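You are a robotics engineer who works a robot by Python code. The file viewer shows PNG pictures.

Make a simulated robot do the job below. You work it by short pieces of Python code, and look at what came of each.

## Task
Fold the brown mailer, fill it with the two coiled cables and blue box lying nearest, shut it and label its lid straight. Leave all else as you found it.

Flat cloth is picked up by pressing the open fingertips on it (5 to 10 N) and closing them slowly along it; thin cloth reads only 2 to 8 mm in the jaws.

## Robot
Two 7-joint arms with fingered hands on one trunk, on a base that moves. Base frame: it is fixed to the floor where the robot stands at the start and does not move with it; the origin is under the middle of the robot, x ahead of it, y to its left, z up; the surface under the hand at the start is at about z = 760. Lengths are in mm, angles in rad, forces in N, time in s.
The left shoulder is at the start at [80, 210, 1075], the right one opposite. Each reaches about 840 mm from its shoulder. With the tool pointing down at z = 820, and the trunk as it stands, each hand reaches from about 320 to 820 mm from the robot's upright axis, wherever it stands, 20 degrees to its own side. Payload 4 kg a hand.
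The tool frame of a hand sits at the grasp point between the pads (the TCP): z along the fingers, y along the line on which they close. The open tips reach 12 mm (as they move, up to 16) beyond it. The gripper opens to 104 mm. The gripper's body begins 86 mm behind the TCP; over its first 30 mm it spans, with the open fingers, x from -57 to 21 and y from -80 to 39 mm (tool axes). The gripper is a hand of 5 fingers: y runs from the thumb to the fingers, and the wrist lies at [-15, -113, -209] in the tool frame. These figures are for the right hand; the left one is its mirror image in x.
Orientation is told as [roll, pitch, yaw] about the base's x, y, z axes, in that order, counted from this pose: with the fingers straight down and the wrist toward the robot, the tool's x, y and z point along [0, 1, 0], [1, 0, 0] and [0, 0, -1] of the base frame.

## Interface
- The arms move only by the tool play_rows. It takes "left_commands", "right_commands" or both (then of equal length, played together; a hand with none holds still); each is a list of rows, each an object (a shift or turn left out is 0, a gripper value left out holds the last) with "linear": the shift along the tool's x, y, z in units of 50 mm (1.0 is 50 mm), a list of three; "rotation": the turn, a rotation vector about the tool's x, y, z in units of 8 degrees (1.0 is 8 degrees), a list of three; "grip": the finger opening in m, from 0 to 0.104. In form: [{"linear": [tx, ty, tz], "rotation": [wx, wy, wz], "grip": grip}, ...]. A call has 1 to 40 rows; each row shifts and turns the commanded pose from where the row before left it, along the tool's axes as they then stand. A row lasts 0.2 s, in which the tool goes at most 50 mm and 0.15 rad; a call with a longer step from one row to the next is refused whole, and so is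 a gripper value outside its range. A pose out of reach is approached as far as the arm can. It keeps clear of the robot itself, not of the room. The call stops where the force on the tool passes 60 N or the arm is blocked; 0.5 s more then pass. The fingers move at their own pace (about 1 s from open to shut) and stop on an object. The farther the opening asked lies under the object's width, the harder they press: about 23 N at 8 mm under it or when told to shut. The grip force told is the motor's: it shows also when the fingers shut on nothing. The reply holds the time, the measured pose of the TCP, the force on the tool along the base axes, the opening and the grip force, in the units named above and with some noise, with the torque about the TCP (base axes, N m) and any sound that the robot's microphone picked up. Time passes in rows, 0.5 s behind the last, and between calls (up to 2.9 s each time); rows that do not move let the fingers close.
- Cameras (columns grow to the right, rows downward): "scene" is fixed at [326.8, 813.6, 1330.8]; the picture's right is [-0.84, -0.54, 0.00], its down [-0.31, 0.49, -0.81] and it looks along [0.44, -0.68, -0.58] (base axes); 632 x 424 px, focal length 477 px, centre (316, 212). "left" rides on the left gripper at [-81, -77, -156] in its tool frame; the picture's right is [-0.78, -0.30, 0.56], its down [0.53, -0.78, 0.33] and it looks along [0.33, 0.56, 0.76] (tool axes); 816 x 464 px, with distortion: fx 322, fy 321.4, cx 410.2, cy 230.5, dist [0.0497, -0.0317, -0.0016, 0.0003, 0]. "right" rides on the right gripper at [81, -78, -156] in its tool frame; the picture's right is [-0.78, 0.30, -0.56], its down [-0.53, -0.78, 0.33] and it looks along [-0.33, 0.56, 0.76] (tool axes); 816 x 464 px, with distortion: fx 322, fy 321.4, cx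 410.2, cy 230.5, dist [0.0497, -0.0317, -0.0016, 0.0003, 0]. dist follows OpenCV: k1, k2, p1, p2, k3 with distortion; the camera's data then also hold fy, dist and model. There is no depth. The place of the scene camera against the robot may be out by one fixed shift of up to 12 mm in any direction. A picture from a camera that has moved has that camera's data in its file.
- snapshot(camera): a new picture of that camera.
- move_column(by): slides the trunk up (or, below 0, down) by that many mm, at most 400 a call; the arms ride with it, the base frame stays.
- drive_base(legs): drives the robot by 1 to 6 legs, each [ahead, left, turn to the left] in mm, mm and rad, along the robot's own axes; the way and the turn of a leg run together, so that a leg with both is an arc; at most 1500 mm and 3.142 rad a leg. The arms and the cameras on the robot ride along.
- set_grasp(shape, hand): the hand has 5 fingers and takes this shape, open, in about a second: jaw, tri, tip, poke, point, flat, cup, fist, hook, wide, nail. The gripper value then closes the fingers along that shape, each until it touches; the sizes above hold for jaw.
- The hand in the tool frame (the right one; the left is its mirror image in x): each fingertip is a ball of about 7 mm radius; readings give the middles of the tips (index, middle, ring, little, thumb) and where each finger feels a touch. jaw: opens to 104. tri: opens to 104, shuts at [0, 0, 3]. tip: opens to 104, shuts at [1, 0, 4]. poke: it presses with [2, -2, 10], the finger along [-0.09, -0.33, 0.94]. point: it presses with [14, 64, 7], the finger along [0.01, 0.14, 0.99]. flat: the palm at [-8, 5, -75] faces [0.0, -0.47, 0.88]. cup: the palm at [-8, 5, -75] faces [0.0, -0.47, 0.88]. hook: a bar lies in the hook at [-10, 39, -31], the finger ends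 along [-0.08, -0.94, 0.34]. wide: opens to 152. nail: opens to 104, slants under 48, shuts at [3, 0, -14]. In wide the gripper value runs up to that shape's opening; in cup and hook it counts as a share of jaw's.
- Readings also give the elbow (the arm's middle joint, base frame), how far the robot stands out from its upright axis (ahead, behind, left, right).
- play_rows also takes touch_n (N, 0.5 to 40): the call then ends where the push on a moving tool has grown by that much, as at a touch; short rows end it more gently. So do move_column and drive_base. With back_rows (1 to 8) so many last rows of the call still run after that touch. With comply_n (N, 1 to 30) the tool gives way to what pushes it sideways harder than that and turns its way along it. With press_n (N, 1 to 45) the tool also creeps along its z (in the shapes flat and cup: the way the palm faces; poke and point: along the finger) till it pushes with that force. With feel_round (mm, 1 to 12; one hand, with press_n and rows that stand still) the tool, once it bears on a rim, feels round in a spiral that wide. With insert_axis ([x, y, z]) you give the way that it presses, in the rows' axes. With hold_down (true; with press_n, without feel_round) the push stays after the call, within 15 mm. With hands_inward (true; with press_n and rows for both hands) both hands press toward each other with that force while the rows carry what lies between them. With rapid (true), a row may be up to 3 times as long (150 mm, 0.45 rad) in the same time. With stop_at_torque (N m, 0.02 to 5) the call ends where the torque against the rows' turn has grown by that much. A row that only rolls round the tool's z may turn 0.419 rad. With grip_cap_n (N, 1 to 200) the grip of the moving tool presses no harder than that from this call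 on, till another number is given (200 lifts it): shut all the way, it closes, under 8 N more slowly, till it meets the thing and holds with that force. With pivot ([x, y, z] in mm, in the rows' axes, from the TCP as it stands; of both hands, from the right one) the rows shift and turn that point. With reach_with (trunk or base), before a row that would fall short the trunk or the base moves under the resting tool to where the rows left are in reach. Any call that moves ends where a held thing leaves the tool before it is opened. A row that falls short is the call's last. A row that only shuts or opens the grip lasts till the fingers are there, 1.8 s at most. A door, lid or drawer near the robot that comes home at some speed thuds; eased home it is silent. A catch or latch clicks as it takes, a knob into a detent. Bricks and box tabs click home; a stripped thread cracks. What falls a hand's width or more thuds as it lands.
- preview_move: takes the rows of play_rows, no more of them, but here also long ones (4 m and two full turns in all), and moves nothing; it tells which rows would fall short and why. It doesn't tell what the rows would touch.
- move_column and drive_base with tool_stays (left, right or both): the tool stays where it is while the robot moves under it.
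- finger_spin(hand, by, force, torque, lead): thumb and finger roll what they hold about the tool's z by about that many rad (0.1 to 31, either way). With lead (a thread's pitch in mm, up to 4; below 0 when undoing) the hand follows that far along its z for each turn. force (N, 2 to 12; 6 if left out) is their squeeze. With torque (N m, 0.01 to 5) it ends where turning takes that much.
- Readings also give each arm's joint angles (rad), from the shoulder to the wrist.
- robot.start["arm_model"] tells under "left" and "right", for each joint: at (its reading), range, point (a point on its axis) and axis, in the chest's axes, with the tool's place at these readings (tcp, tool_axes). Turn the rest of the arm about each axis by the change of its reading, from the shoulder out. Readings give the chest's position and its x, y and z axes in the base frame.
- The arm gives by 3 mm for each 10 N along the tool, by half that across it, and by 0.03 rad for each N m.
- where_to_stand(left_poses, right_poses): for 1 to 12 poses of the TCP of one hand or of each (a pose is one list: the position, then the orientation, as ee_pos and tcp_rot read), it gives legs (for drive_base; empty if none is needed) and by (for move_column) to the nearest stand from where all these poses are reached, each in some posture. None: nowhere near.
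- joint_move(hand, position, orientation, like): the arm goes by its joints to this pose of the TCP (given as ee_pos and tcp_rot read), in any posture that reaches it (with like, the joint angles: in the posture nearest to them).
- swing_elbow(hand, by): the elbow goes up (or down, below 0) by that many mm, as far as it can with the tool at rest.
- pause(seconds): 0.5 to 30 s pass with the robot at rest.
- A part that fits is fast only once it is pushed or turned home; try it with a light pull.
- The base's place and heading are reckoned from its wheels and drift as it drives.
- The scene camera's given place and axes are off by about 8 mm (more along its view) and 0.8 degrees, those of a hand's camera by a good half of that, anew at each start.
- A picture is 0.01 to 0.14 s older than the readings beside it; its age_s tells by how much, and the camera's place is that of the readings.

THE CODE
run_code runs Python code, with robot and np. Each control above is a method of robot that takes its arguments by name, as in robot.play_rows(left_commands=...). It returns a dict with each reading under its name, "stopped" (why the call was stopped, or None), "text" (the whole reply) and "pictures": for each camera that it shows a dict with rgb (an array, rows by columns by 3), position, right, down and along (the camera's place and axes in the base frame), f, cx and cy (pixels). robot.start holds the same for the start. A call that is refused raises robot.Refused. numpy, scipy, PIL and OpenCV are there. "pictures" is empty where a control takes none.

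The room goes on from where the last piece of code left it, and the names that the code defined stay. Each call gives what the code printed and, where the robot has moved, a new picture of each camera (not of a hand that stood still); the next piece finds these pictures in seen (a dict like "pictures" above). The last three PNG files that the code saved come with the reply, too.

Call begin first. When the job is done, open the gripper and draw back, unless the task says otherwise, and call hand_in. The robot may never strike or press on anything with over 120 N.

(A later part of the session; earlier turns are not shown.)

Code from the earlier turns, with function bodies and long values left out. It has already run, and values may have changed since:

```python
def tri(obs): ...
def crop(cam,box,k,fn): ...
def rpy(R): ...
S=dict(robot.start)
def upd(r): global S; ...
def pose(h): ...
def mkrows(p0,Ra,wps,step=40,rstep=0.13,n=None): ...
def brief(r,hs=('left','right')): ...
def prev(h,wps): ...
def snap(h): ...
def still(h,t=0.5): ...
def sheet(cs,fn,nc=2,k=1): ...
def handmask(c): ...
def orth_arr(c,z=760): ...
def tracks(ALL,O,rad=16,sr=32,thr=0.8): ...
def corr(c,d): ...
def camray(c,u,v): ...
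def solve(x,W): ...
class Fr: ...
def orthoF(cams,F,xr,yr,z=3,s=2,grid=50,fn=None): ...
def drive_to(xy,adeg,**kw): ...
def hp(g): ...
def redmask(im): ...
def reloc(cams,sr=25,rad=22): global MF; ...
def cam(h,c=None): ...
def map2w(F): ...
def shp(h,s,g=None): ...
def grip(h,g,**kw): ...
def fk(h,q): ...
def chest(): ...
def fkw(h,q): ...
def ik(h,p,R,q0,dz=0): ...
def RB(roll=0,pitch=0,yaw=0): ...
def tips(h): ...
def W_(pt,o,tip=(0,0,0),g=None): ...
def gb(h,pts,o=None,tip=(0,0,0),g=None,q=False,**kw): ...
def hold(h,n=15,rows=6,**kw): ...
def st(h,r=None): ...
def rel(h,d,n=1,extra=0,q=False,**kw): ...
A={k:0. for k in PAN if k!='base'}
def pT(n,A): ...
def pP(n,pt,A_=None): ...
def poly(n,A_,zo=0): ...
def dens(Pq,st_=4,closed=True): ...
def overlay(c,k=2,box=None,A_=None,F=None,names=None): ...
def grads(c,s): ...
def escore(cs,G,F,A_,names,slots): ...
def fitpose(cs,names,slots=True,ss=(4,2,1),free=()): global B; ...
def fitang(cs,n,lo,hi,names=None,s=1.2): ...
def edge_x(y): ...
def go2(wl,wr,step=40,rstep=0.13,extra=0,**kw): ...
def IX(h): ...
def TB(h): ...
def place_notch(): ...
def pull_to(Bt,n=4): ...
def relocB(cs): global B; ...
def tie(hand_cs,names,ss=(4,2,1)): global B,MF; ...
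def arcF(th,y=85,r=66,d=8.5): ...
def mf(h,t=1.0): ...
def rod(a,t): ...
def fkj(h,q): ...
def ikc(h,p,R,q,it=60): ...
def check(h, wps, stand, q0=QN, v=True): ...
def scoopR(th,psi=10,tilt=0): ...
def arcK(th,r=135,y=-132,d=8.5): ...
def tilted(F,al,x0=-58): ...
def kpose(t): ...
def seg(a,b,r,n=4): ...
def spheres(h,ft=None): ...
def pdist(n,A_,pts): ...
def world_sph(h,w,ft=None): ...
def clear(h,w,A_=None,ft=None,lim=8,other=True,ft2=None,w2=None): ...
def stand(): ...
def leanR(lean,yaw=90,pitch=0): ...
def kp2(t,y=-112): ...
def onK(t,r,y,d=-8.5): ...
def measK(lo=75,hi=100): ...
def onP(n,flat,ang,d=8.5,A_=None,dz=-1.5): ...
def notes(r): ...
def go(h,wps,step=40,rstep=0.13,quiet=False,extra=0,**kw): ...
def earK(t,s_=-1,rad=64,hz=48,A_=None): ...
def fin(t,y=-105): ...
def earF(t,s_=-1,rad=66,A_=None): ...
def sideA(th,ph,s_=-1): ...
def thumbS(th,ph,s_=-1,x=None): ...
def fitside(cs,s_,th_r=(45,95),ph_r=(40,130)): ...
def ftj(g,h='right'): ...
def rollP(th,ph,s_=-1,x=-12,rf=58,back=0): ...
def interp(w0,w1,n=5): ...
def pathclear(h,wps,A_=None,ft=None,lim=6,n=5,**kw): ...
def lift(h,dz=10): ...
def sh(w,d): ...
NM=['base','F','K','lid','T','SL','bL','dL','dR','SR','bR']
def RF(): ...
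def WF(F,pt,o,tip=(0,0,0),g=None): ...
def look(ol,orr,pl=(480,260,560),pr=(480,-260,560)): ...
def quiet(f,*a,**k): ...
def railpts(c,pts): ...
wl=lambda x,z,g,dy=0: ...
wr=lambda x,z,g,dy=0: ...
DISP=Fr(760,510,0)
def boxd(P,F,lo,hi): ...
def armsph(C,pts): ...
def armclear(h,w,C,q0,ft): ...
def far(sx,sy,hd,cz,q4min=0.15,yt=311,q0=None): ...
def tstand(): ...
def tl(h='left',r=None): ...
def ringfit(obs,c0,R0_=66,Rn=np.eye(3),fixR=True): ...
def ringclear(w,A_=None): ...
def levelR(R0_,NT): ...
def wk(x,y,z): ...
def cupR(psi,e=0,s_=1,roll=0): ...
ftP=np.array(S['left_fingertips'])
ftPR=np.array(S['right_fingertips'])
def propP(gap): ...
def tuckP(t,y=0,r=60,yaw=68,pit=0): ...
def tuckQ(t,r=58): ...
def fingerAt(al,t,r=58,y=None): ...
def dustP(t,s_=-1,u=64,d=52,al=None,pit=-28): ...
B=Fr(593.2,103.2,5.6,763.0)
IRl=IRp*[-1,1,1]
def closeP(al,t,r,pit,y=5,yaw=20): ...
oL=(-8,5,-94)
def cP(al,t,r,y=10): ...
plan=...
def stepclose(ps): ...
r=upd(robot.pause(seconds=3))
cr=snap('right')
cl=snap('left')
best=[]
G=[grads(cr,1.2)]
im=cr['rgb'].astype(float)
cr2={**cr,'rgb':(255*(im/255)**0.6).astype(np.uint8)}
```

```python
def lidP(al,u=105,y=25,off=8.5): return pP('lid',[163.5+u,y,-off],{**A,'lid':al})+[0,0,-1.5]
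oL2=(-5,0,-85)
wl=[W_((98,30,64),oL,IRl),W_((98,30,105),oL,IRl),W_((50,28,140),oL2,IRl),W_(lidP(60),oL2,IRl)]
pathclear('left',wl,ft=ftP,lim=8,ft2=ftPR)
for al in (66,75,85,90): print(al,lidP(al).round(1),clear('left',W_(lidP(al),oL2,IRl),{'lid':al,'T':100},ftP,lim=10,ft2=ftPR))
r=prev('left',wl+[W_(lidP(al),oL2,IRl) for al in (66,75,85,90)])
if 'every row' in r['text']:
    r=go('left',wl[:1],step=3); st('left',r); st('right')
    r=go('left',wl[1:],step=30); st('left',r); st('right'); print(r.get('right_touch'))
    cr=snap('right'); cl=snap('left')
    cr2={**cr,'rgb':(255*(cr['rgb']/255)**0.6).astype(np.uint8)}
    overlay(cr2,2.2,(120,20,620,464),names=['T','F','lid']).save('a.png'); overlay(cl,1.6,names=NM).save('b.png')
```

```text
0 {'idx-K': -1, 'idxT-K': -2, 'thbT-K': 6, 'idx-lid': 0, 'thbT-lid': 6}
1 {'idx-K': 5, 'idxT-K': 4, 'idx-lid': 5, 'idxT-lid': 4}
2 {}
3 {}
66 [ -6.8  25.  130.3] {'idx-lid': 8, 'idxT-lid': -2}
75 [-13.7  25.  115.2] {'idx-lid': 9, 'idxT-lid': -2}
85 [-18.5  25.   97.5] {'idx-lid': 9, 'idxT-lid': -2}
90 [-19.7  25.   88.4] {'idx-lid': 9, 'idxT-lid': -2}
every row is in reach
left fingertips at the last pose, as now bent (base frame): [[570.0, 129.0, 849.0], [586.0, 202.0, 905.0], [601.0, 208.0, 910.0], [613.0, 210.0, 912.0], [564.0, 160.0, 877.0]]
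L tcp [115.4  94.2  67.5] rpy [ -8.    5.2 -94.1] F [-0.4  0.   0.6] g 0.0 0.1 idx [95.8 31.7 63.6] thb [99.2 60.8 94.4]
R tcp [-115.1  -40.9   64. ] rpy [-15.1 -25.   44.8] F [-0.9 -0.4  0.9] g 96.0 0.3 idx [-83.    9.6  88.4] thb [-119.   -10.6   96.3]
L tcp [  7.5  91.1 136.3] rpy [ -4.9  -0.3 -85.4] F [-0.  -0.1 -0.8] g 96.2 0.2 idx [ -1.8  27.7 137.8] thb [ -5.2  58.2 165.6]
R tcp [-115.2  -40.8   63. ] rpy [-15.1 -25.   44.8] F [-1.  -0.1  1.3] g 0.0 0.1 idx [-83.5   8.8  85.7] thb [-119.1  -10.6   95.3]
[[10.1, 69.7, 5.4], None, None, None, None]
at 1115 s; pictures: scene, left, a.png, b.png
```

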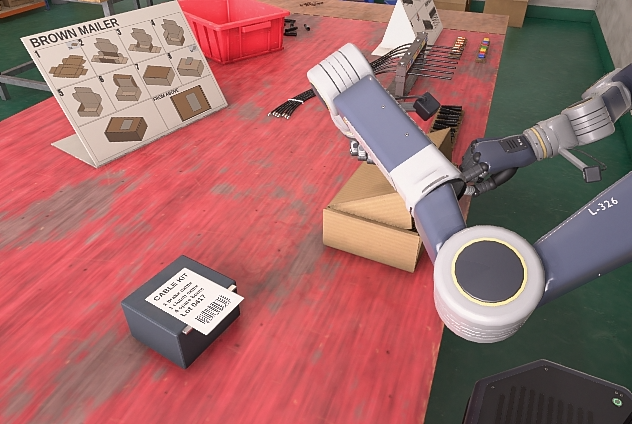

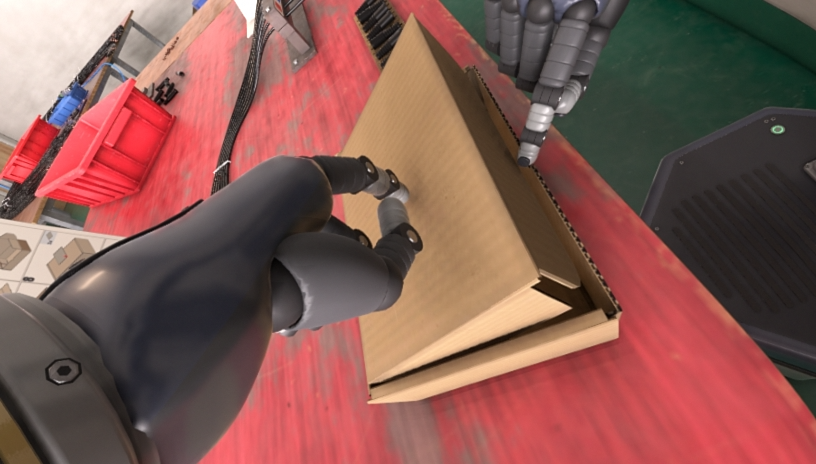

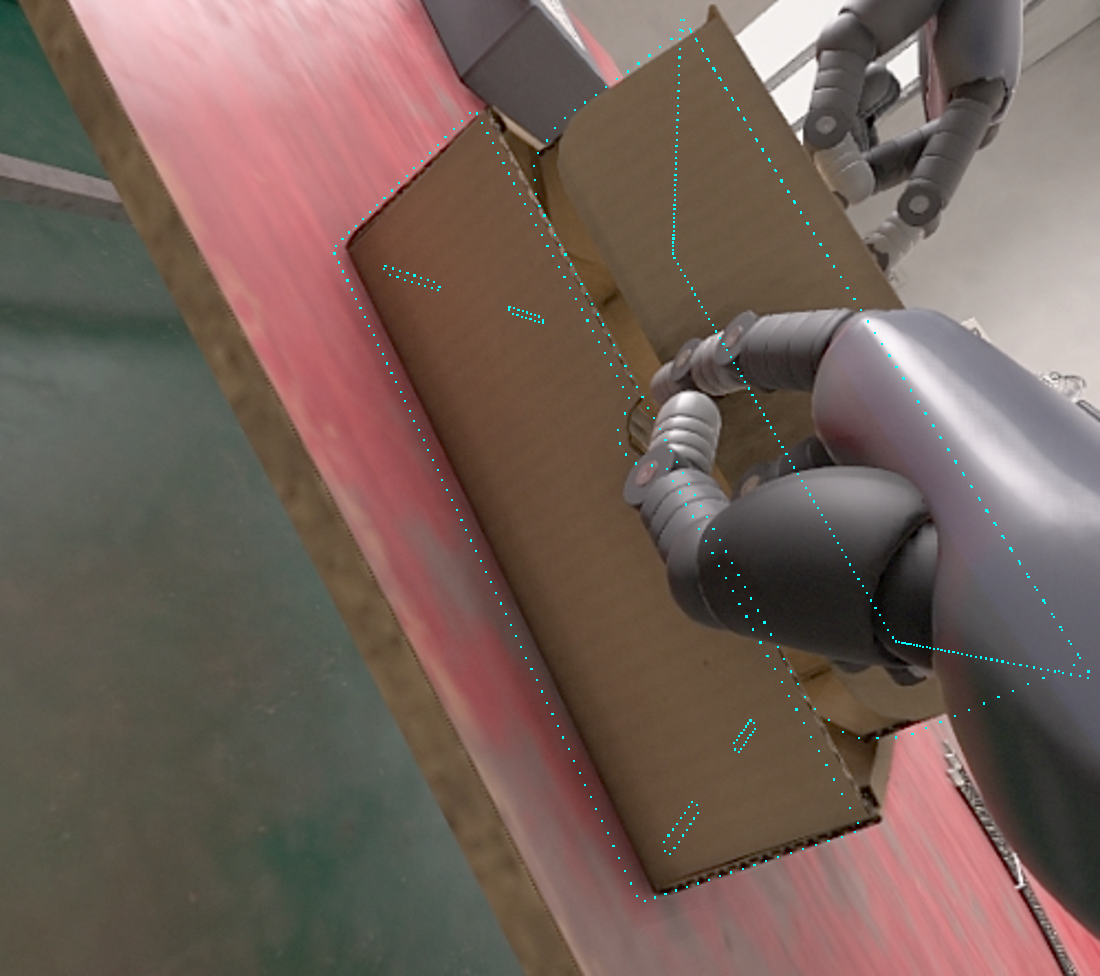

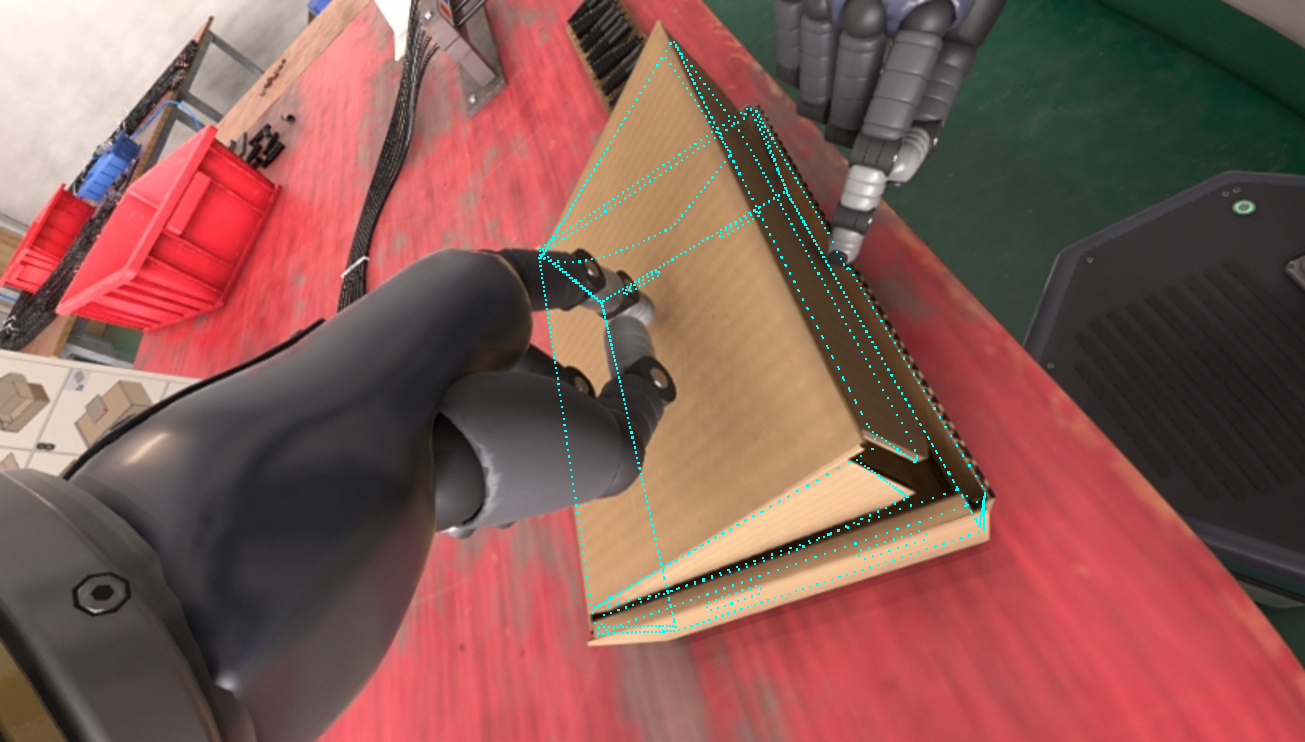

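```python
o=B.w([4,0,0]); B=Fr(o[0],o[1],B.a,763.0)
for al in (64,67,70,73,76):
    r=go('left',[W_(lidP(al),oL2,IRl)],step=3,quiet=True); print(al,end=' '); st('left',r); print('     R',(B.R.T@np.array(S['right_force'])).round(1),r.get('right_touch'))
    if r['stopped'] or np.linalg.norm(S['left_force'])>8: break
A.update(lid=al,T=100)
cr=still('right'); cl=snap('left')
cr2={**cr,'rgb':(255*(cr['rgb']/255)**0.6).astype(np.uint8)}
overlay(cr2,2.2,(120,20,620,464),names=['T','F','lid']).save('a.png'); crop(cl,(330,0,680,430),2.5,'b.png')
```

```text
64 L tcp [  3.1  88.5 133.3] rpy [ -5.    0.2 -84.7] F [ 0.2 -1.2  0.3] g 96.2 0.0 idx [ -5.6  25.1 134.2] thb [ -9.2  55.2 162.3]
     R [-1.7 -0.5  0.9] [[10.3, 69.7, 5.1], None, None, None, None]
67 L tcp [  0.3  90.9 127.3] rpy [ -5.1  -0.4 -85.1] F [ 0.2 -0.6  2.5] g 0.2 0.0 idx [ -8.3  25.6 129.7] thb [-12.2  58.  156.7]
  > left_touch: [[-17.5, 67.5, 5.1], -, -, -, -]
     R [-1.7 -0.1 -0.5] [[10.7, 68.9, 4.6], None, None, None, None]
70 L tcp [ -0.3  90.9 123.5] rpy [ -4.8   0.1 -85.1] F [0.2 0.4 2.2] g 0.2 0.2 idx [ -8.8  27.5 124.2] thb [-13.   57.7 152.5]
  > left_touch: [[-17.7, 67.2, 5.3], -, -, -, -]
     R [-2.  -0.1 -0.8] [[10.0, 68.5, 5.0], None, None, None, None]
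73 L tcp [ -4.7  91.3 115.1] rpy [ -4.6   0.1 -85. ] F [ 0.7 -1.5  1.7] g 95.8 0.0 idx [-13.   27.9 115.8] thb [-17.3  58.1 144.1]
  > left_touch: [[-17.4, 66.3, 5.0], -, -, -, -]
     R [-1.5  0.9 -1.1] [[11.0, 70.5, 4.6], None, None, None, None]
76 L tcp [ -6.5  90.5 112.3] rpy [ -5.5   0.1 -84.7] F [0.8 0.5 2.3] g 95.8 0.0 idx [-13.6  27.5 113.7] thb [-18.5  57.3 141.5]
  > left_touch: [[-17.7, 66.6, 6.0], -, -, -, -]
     R [-1.4  0.5 -0.4] [[11.3, 68.9, 4.9], None, None, None, None]
at 1121 s; pictures: scene, right, left, a.png, b.png
```

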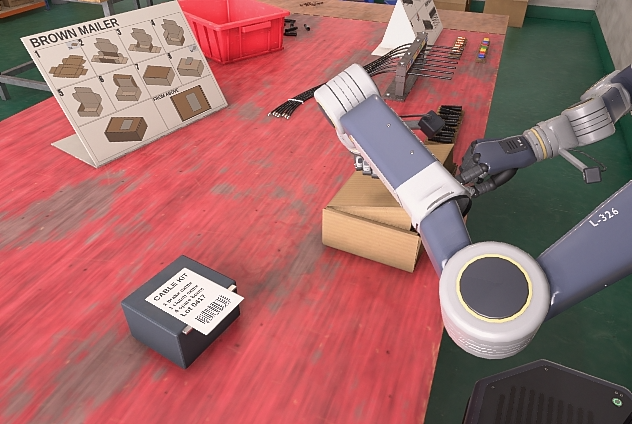

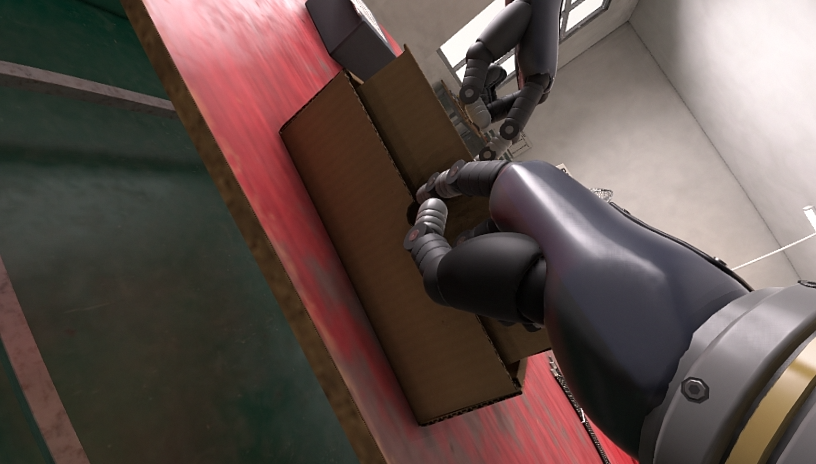

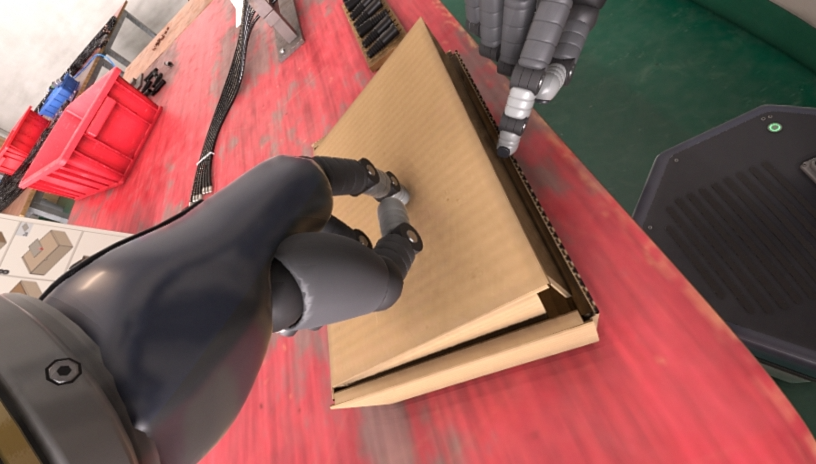

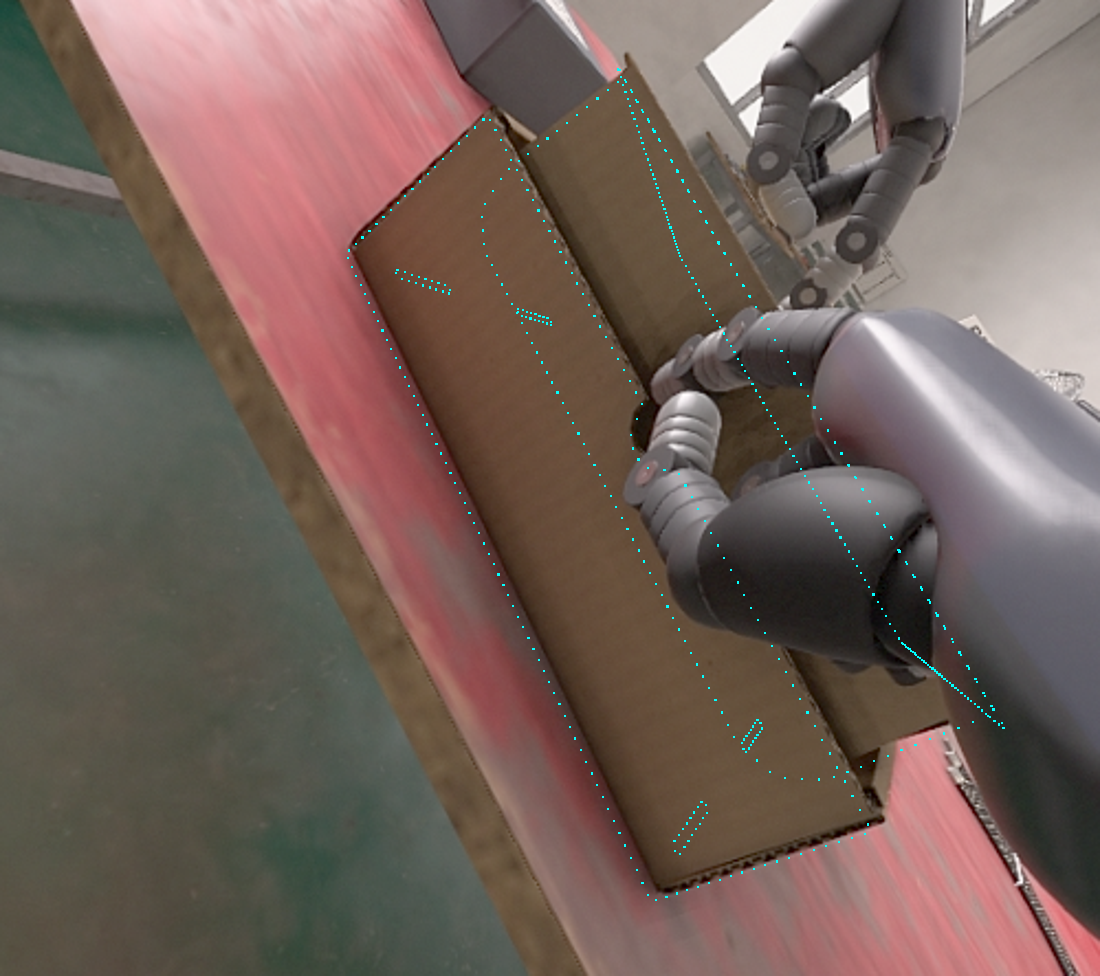

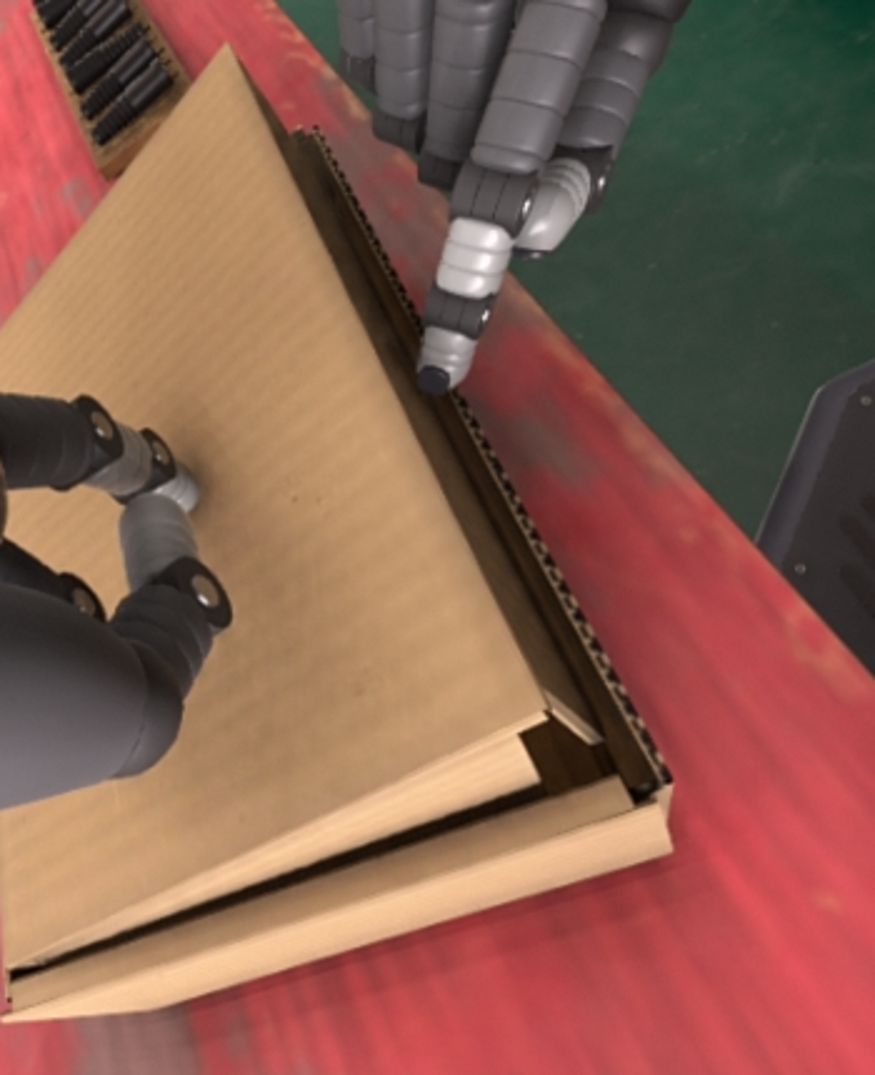

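```python
r=rel('right',(-14,0,4),n=5); r=rel('right',(-40,-10,20),n=3)
for al in (79,82,85,88,90):
    r=go('left',[W_(lidP(al),oL2,IRl)],step=3,quiet=True); print(al,end=' '); st('left',r)
    if r['stopped'] or np.linalg.norm(S['left_force'])>8: break
A.update(lid=al,T=90)
cr=still('right'); cl=snap('left')
cr2={**cr,'rgb':(255*(cr['rgb']/255)**0.6).astype(np.uint8)}
overlay(cr2,2.2,(120,20,620,464),names=['F','lid']).save('a.png'); crop(cl,(300,0,680,430),2.5,'b.png')
```

```text
R tcp [-133.1  -40.5   66.3] rpy [-15.  -24.8  44.4] F [ 1.   0.8 -0.1] g 95.9 0.1 idx [-100.1   10.5   89.7] thb [-136.7  -10.2   98.5]
R tcp [-172.4  -51.2   86.3] rpy [-14.9 -24.8  44.5] F [-0.3 -0.3 -0.9] g 95.9 0.1 idx [-1.396e+02 -1.000e-01  1.098e+02] thb [-176.1  -21.   118.6]
79 L tcp [ -7.   88.2 106. ] rpy [ -4.9  -0.3 -85.3] F [ 0.3  0.6 -0.8] g 95.9 0.0 idx [-14.3  24.7 108.5] thb [-19.7  55.3 135.3]
  > left_touch: [[-14.4, 61.6, 6.5], -, -, -, -]
82 L tcp [ -9.4  92.5 102.2] rpy [ -5.2   0.1 -84.8] F [ 0.5 -1.3  2.9] g 0.0 0.1 idx [-17.2  27.9 105.1] thb [-21.7  59.3 131.4]
  > left_touch: [[-15.3, 64.6, 5.2], -, -, -, -]
85 L tcp [-9.2 89.4 95.2] rpy [ -5.2   0.1 -84.8] F [ 0.4 -0.2  1.8] g 96.1 0.1 idx [-17.8  26.   96.7] thb [-21.5  56.3 124.4]
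  > left_touch: [[-15.5, 63.4, 5.8], -, -, -, -]
88 L tcp [-12.9  91.3  89.5] rpy [ -4.8   0.1 -85.1] F [ 1.8 -0.1  1.6] g 0.1 0.0 idx [-21.2  28.2  90.7] thb [-25.6  58.2 118.5]
  > left_touch: [[-14.8, 63.2, 6.2], -, -, -, -]
90 L tcp [-11.8  91.5  88.4] rpy [ -4.8  -0.1 -85.2] F [-0.7  0.7  2.1] g 0.1 0.0 idx [-20.6  28.7  89.5] thb [-24.5  58.5 117.5]
  > left_touch: [[-13.4, 62.7, 5.8], -, -, -, -]
at 1128 s; pictures: scene, right, left, a.png, b.png
```

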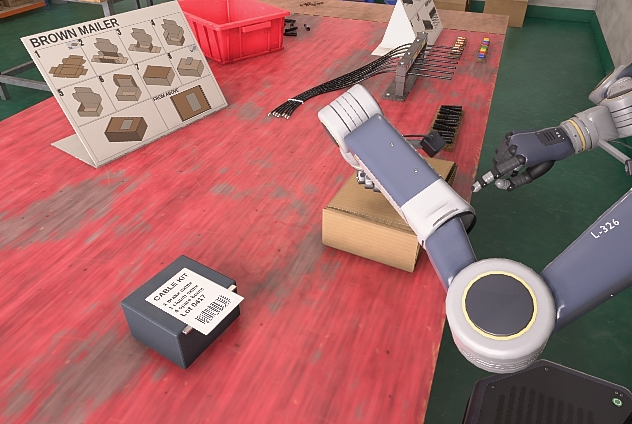

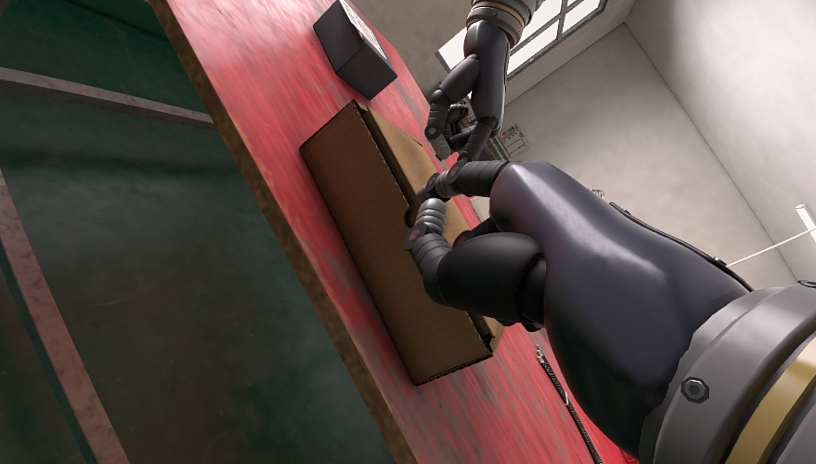

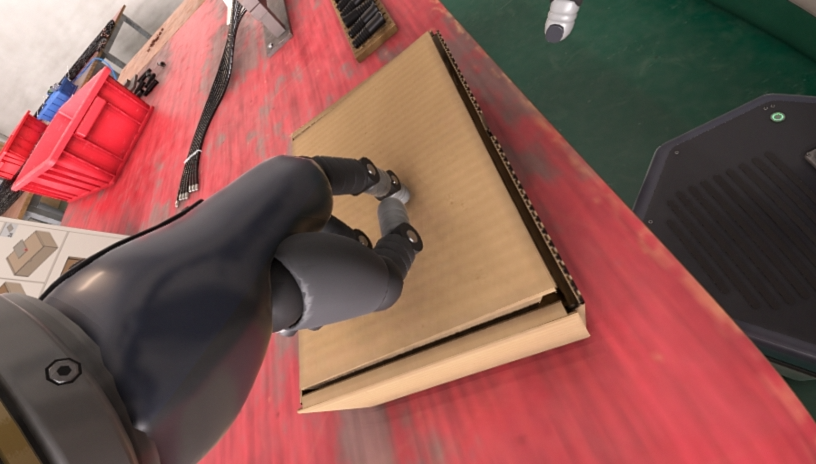

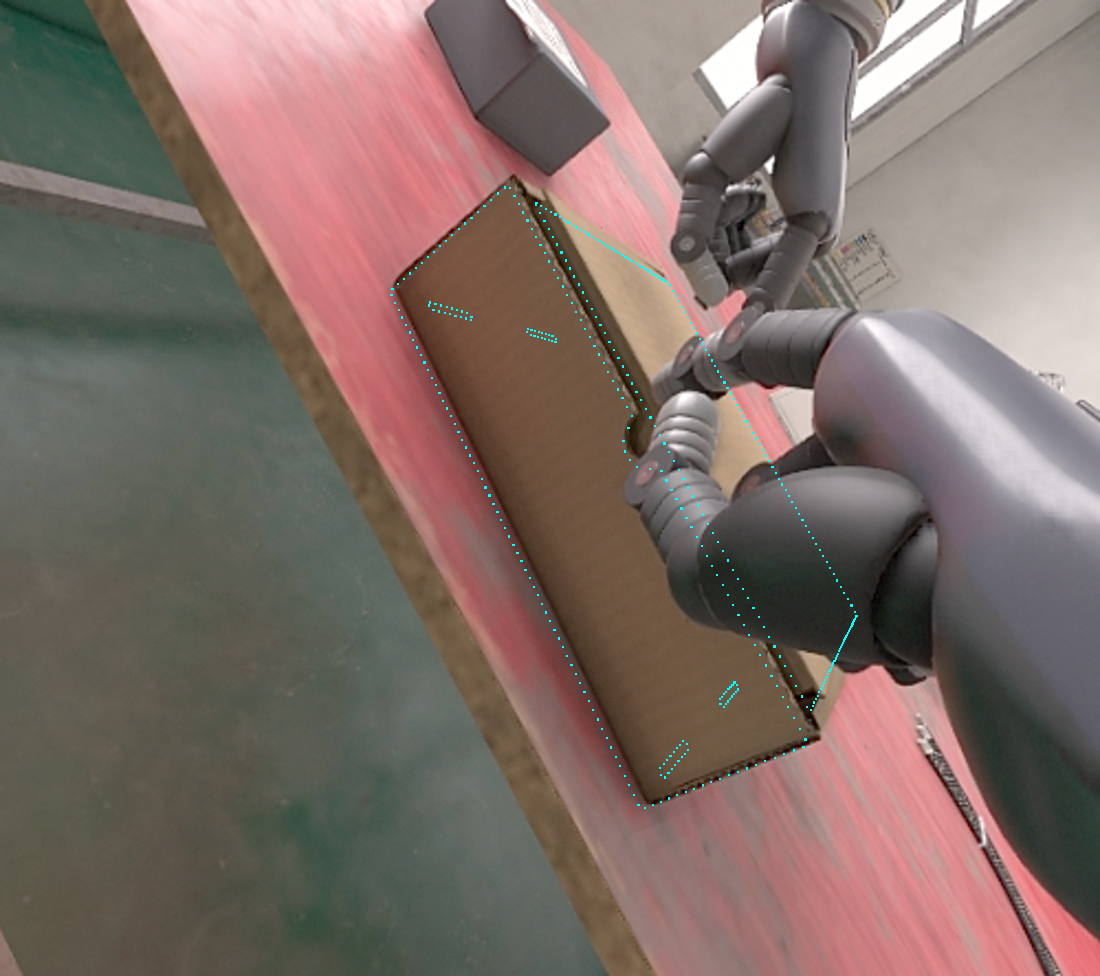

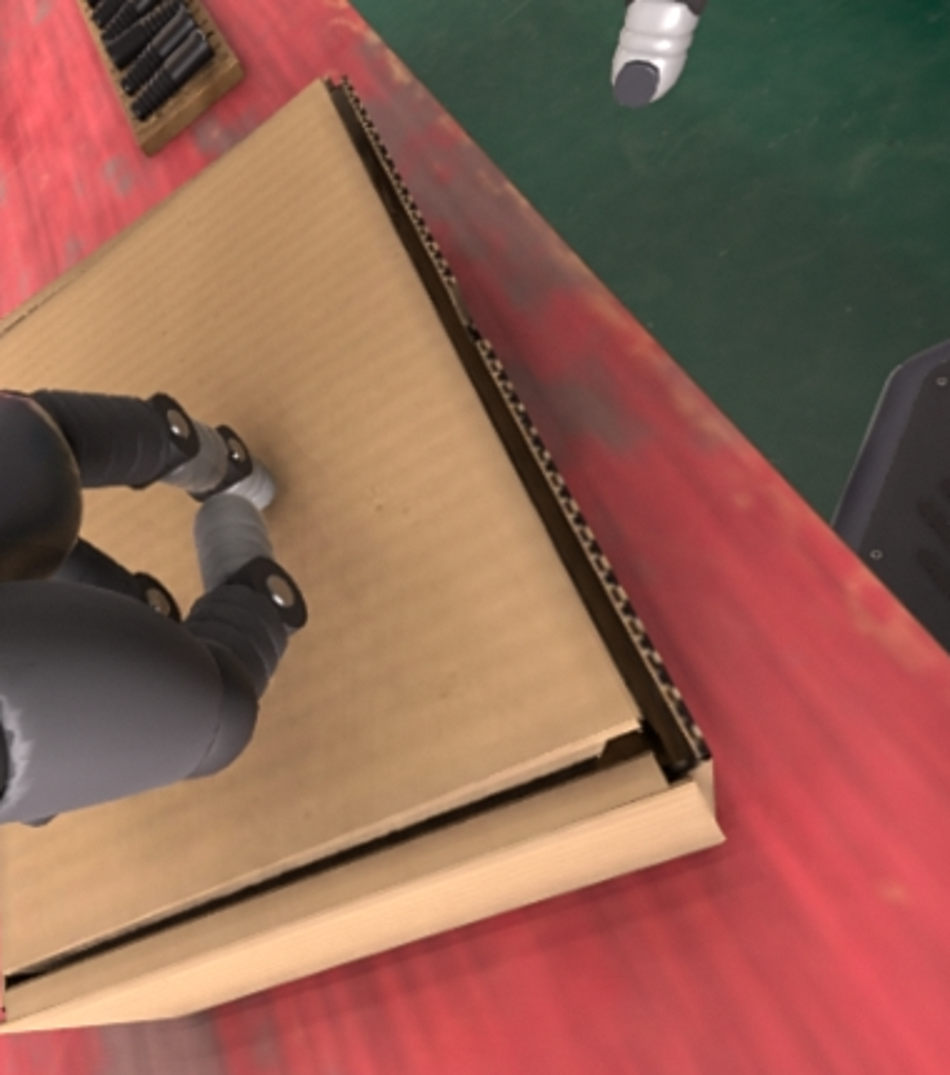

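```python
for i in range(6):
    r=rel('left',(0,0,-1.5),q=True,extra=2); f=B.R.T@np.array(r['left_mean force']); print(B.l(pose('left')[0]).round(1),f.round(1),[l for l in r['text'].split('\n') if 'sound' in l or 'click' in l or 'hear' in l])
    if f[2]>5: break
c1=snap('left'); c1r=snap('right')
print(mf('left',2))
for i in range(8):
    r=rel('left',(0,0,2),q=True,extra=2); f=B.R.T@np.array(r['left_mean force']); print('up',B.l(pose('left')[0]).round(1),f.round(1),r.get('left_touch') is not None)
c2=still('left'); c2r=snap('right')
sheet([c1,c1r,c2,c2r],'a.png')
```

```text
[-11.3  91.2  86.3] [-0.5  0.2  1.4] []
[-10.2  90.4  84.7] [-0.8  0.2  0.9] []
[-11.   90.4  83.8] [ 0.5 -0.3  1.4] []
[-11.9  90.2  81.7] [0.2 0.3 1.6] []
[-11.8  90.4  80. ] [-0.1  0.4  0.8] []
[-11.2  90.3  78.6] [ 0.3 -0.3  1.7] []
[-0.2  -0.5   2.55]
up [-11.7  90.6  79.9] [-0.5 -0.6  0.9] True
up [-11.3  91.2  81.9] [ 0.2  0.1 -0.2] False
up [-11.7  88.9  85. ] [0.6 0.  0.3] False
up [-10.6  90.2  86.2] [ 0.   0.4 -0.6] False
up [-10.8  89.4  88.5] [0.  0.1 0.2] False
up [-12.3  90.1  90.8] [ 0.3 -0.1  0.1] False
up [-10.8  90.   92.1] [-0.2  0.1 -0.1] False
up [-10.6  90.4  94.6] [0.1 0.6 0.1] False
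at 1142 s; pictures: scene, left, a.png
```

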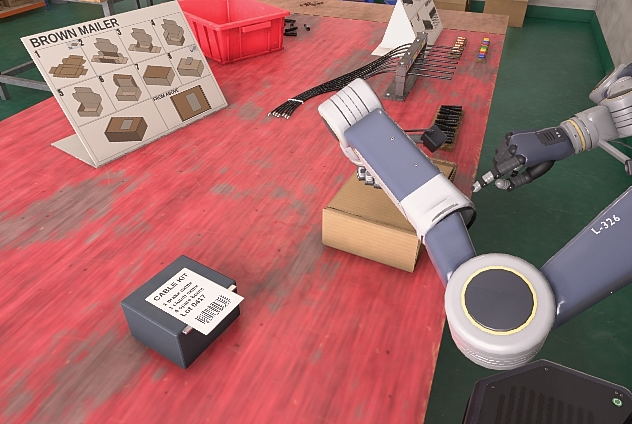

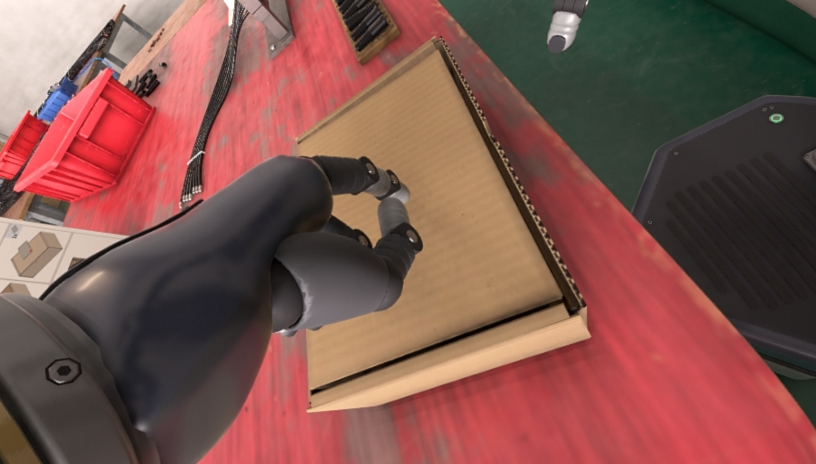

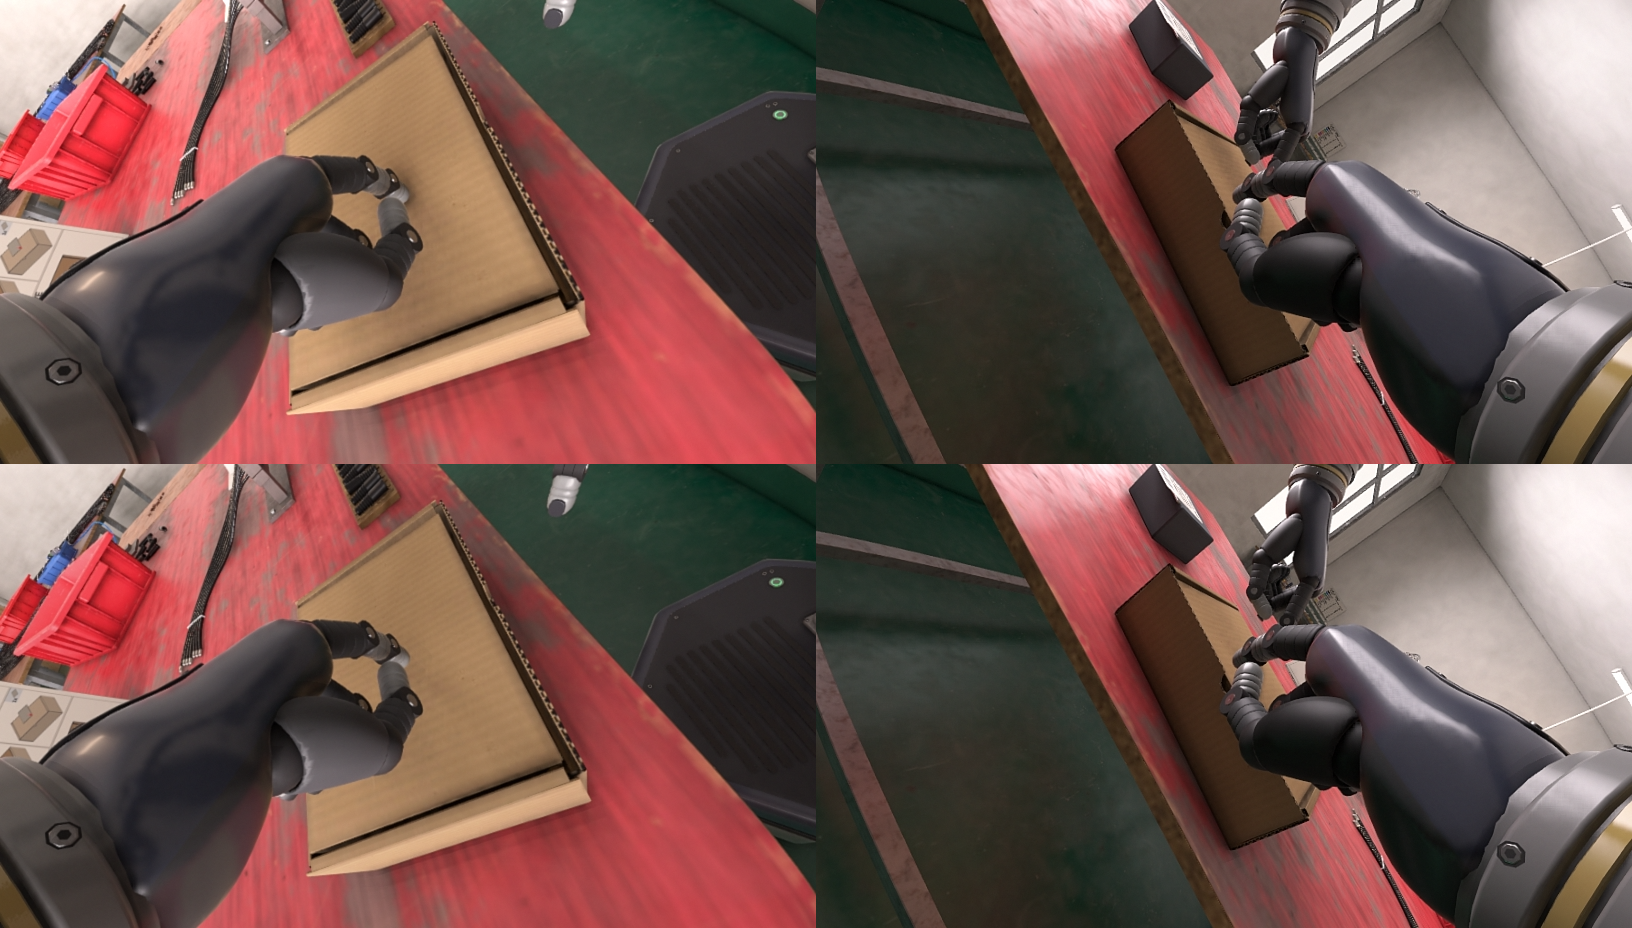

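```python
A.update(lid=92,T=88)
Dp=map2w(DISP); print(Dp, B.l(Dp.w([0,0,0])))
r=gb('left',[(-10,110,160)])
r=go('left',[W_((-20,250,220),(0,0,-20))]); shp('left','jaw',60)
r=go('left',[WF(Dp,(-120,70,170),(0,0,0))]); st('left',r)
d1=still('left')
r=go('left',[WF(Dp,(-130,60,130),(0,-25,0))]); st('left',r)
d2=still('left')
sheet([d1,d2],'a.png')
```

```text
Fr(759.6,510.3,0.41,763.0) [201.38151534 388.91802887   0.        ]
L tcp [ -9.7 109.1 159.9] rpy [ -4.8   0.1 -85. ] F [-0.  -0.2 -0.7] g 96.0 0.0 idx [-18.1  45.7 161.4] thb [-22.3  75.9 188.9]
left jaw 60 [[-5.7, 37.1, 4.2], [10.7, 38.4, 3.6], [26.7, 38.5, 0.1], [43.1, 39.7, -11.8], [0.0, -38.5, 3.2]] 60.3
L tcp [ 87.3 468.4 170.3] rpy [ 0.   0.2 -5.1] F [0.5 0.6 0. ] g 60.0 0.0 idx [123.8 459.4 166. ] thb [ 49.  471.9 167.2]
L tcp [ 77.9 459.4 130.9] rpy [  0.1 -25.2  -5.5] F [-0.3  0.6 -0.1] g 59.9 0.0 idx [112.6 450.3 142.9] thb [ 44.6 462.6 111.6]
at 1152 s; pictures: scene, left, a.png
```

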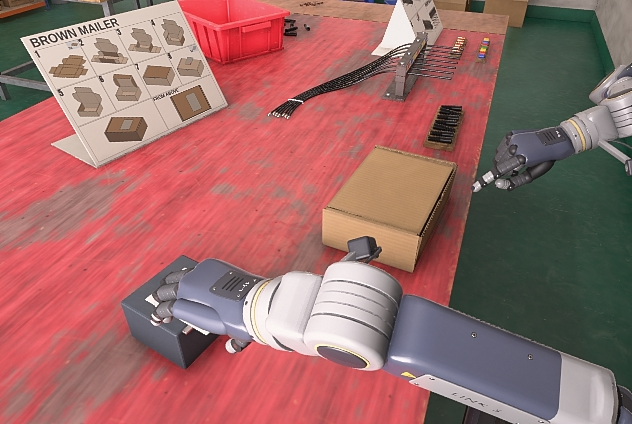

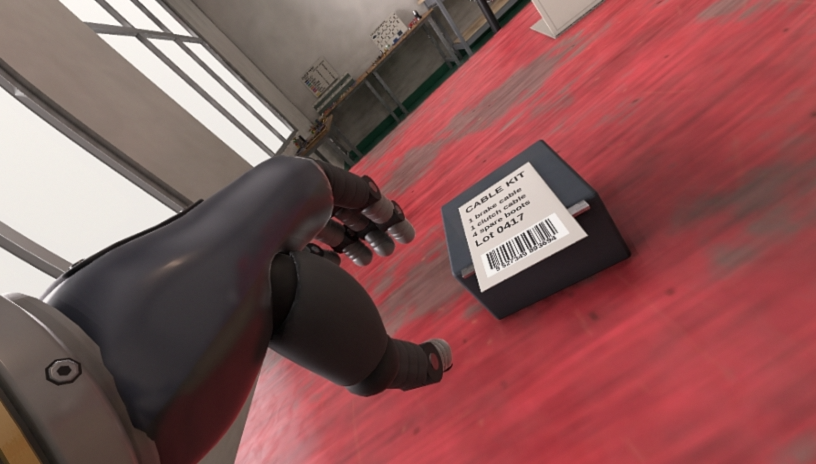

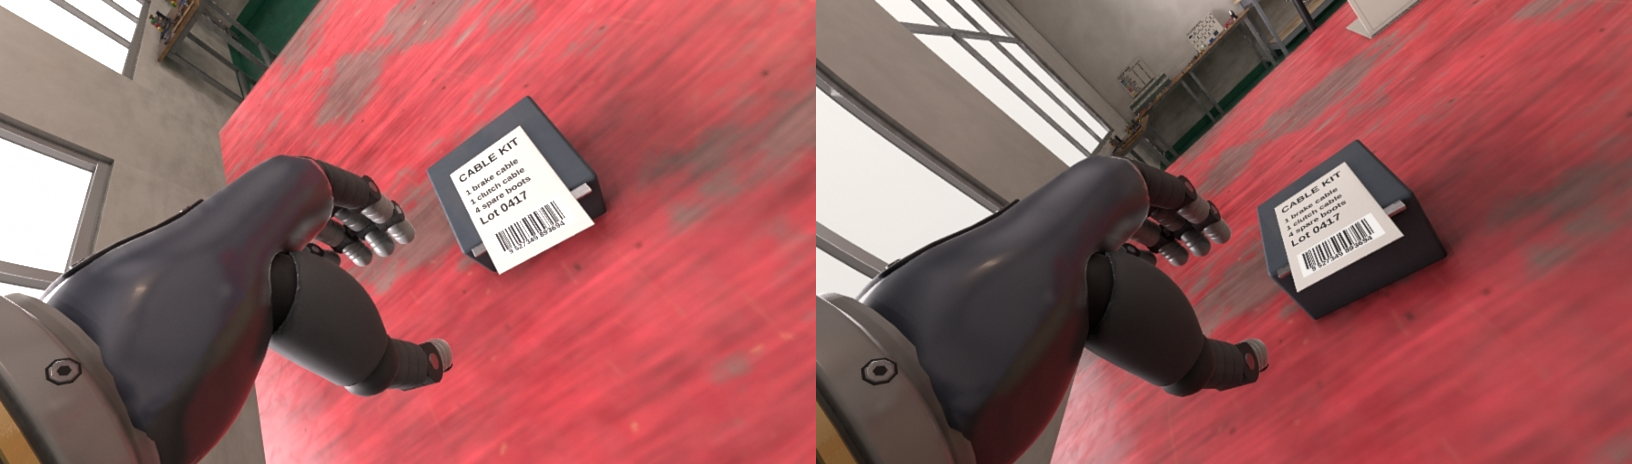

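```python
ds=[d1,d2]
for p,o in [((-150,20,110),(0,-30,30)),((-90,-10,150),(0,-5,25)),((-40,60,150),(0,15,0)),((-70,100,170),(0,0,-50))]:
    w=WF(Dp,p,o)
    nm,Ph,rh=world_sph('left',w); dd=boxd(B.w(Ph),Dp,(-98,-62,0),(72,62,82))-rh
    rows=mkrows(*pose('left'),[w]); t=robot.preview_move(left_commands=rows)['text']
    print(p,o,round(dd.min()),clear('left',w,lim=20),t[:60])
    if dd.min()>20 and 'every row' in t and not clear('left',w,lim=20):
        go('left',[w]); ds.append(still('left'))
sheet(ds[2:],'a.png')
```

```text
(-150, 20, 110) (0, -30, 30) 40 {} every row is in reach
left fingertips at the last pose, as n
(-90, -10, 150) (0, -5, 25) 60 {} every row is in reach
left fingertips at the last pose, as n
(-40, 60, 150) (0, 15, 0) 47 {} every row is in reach
left fingertips at the last pose, as n
(-70, 100, 170) (0, 0, -50) 77 {} left hand would fall short: row 3, 4, 5, 6, 7 (row 3: joint
at 1159 s; pictures: scene, left, a.png
```

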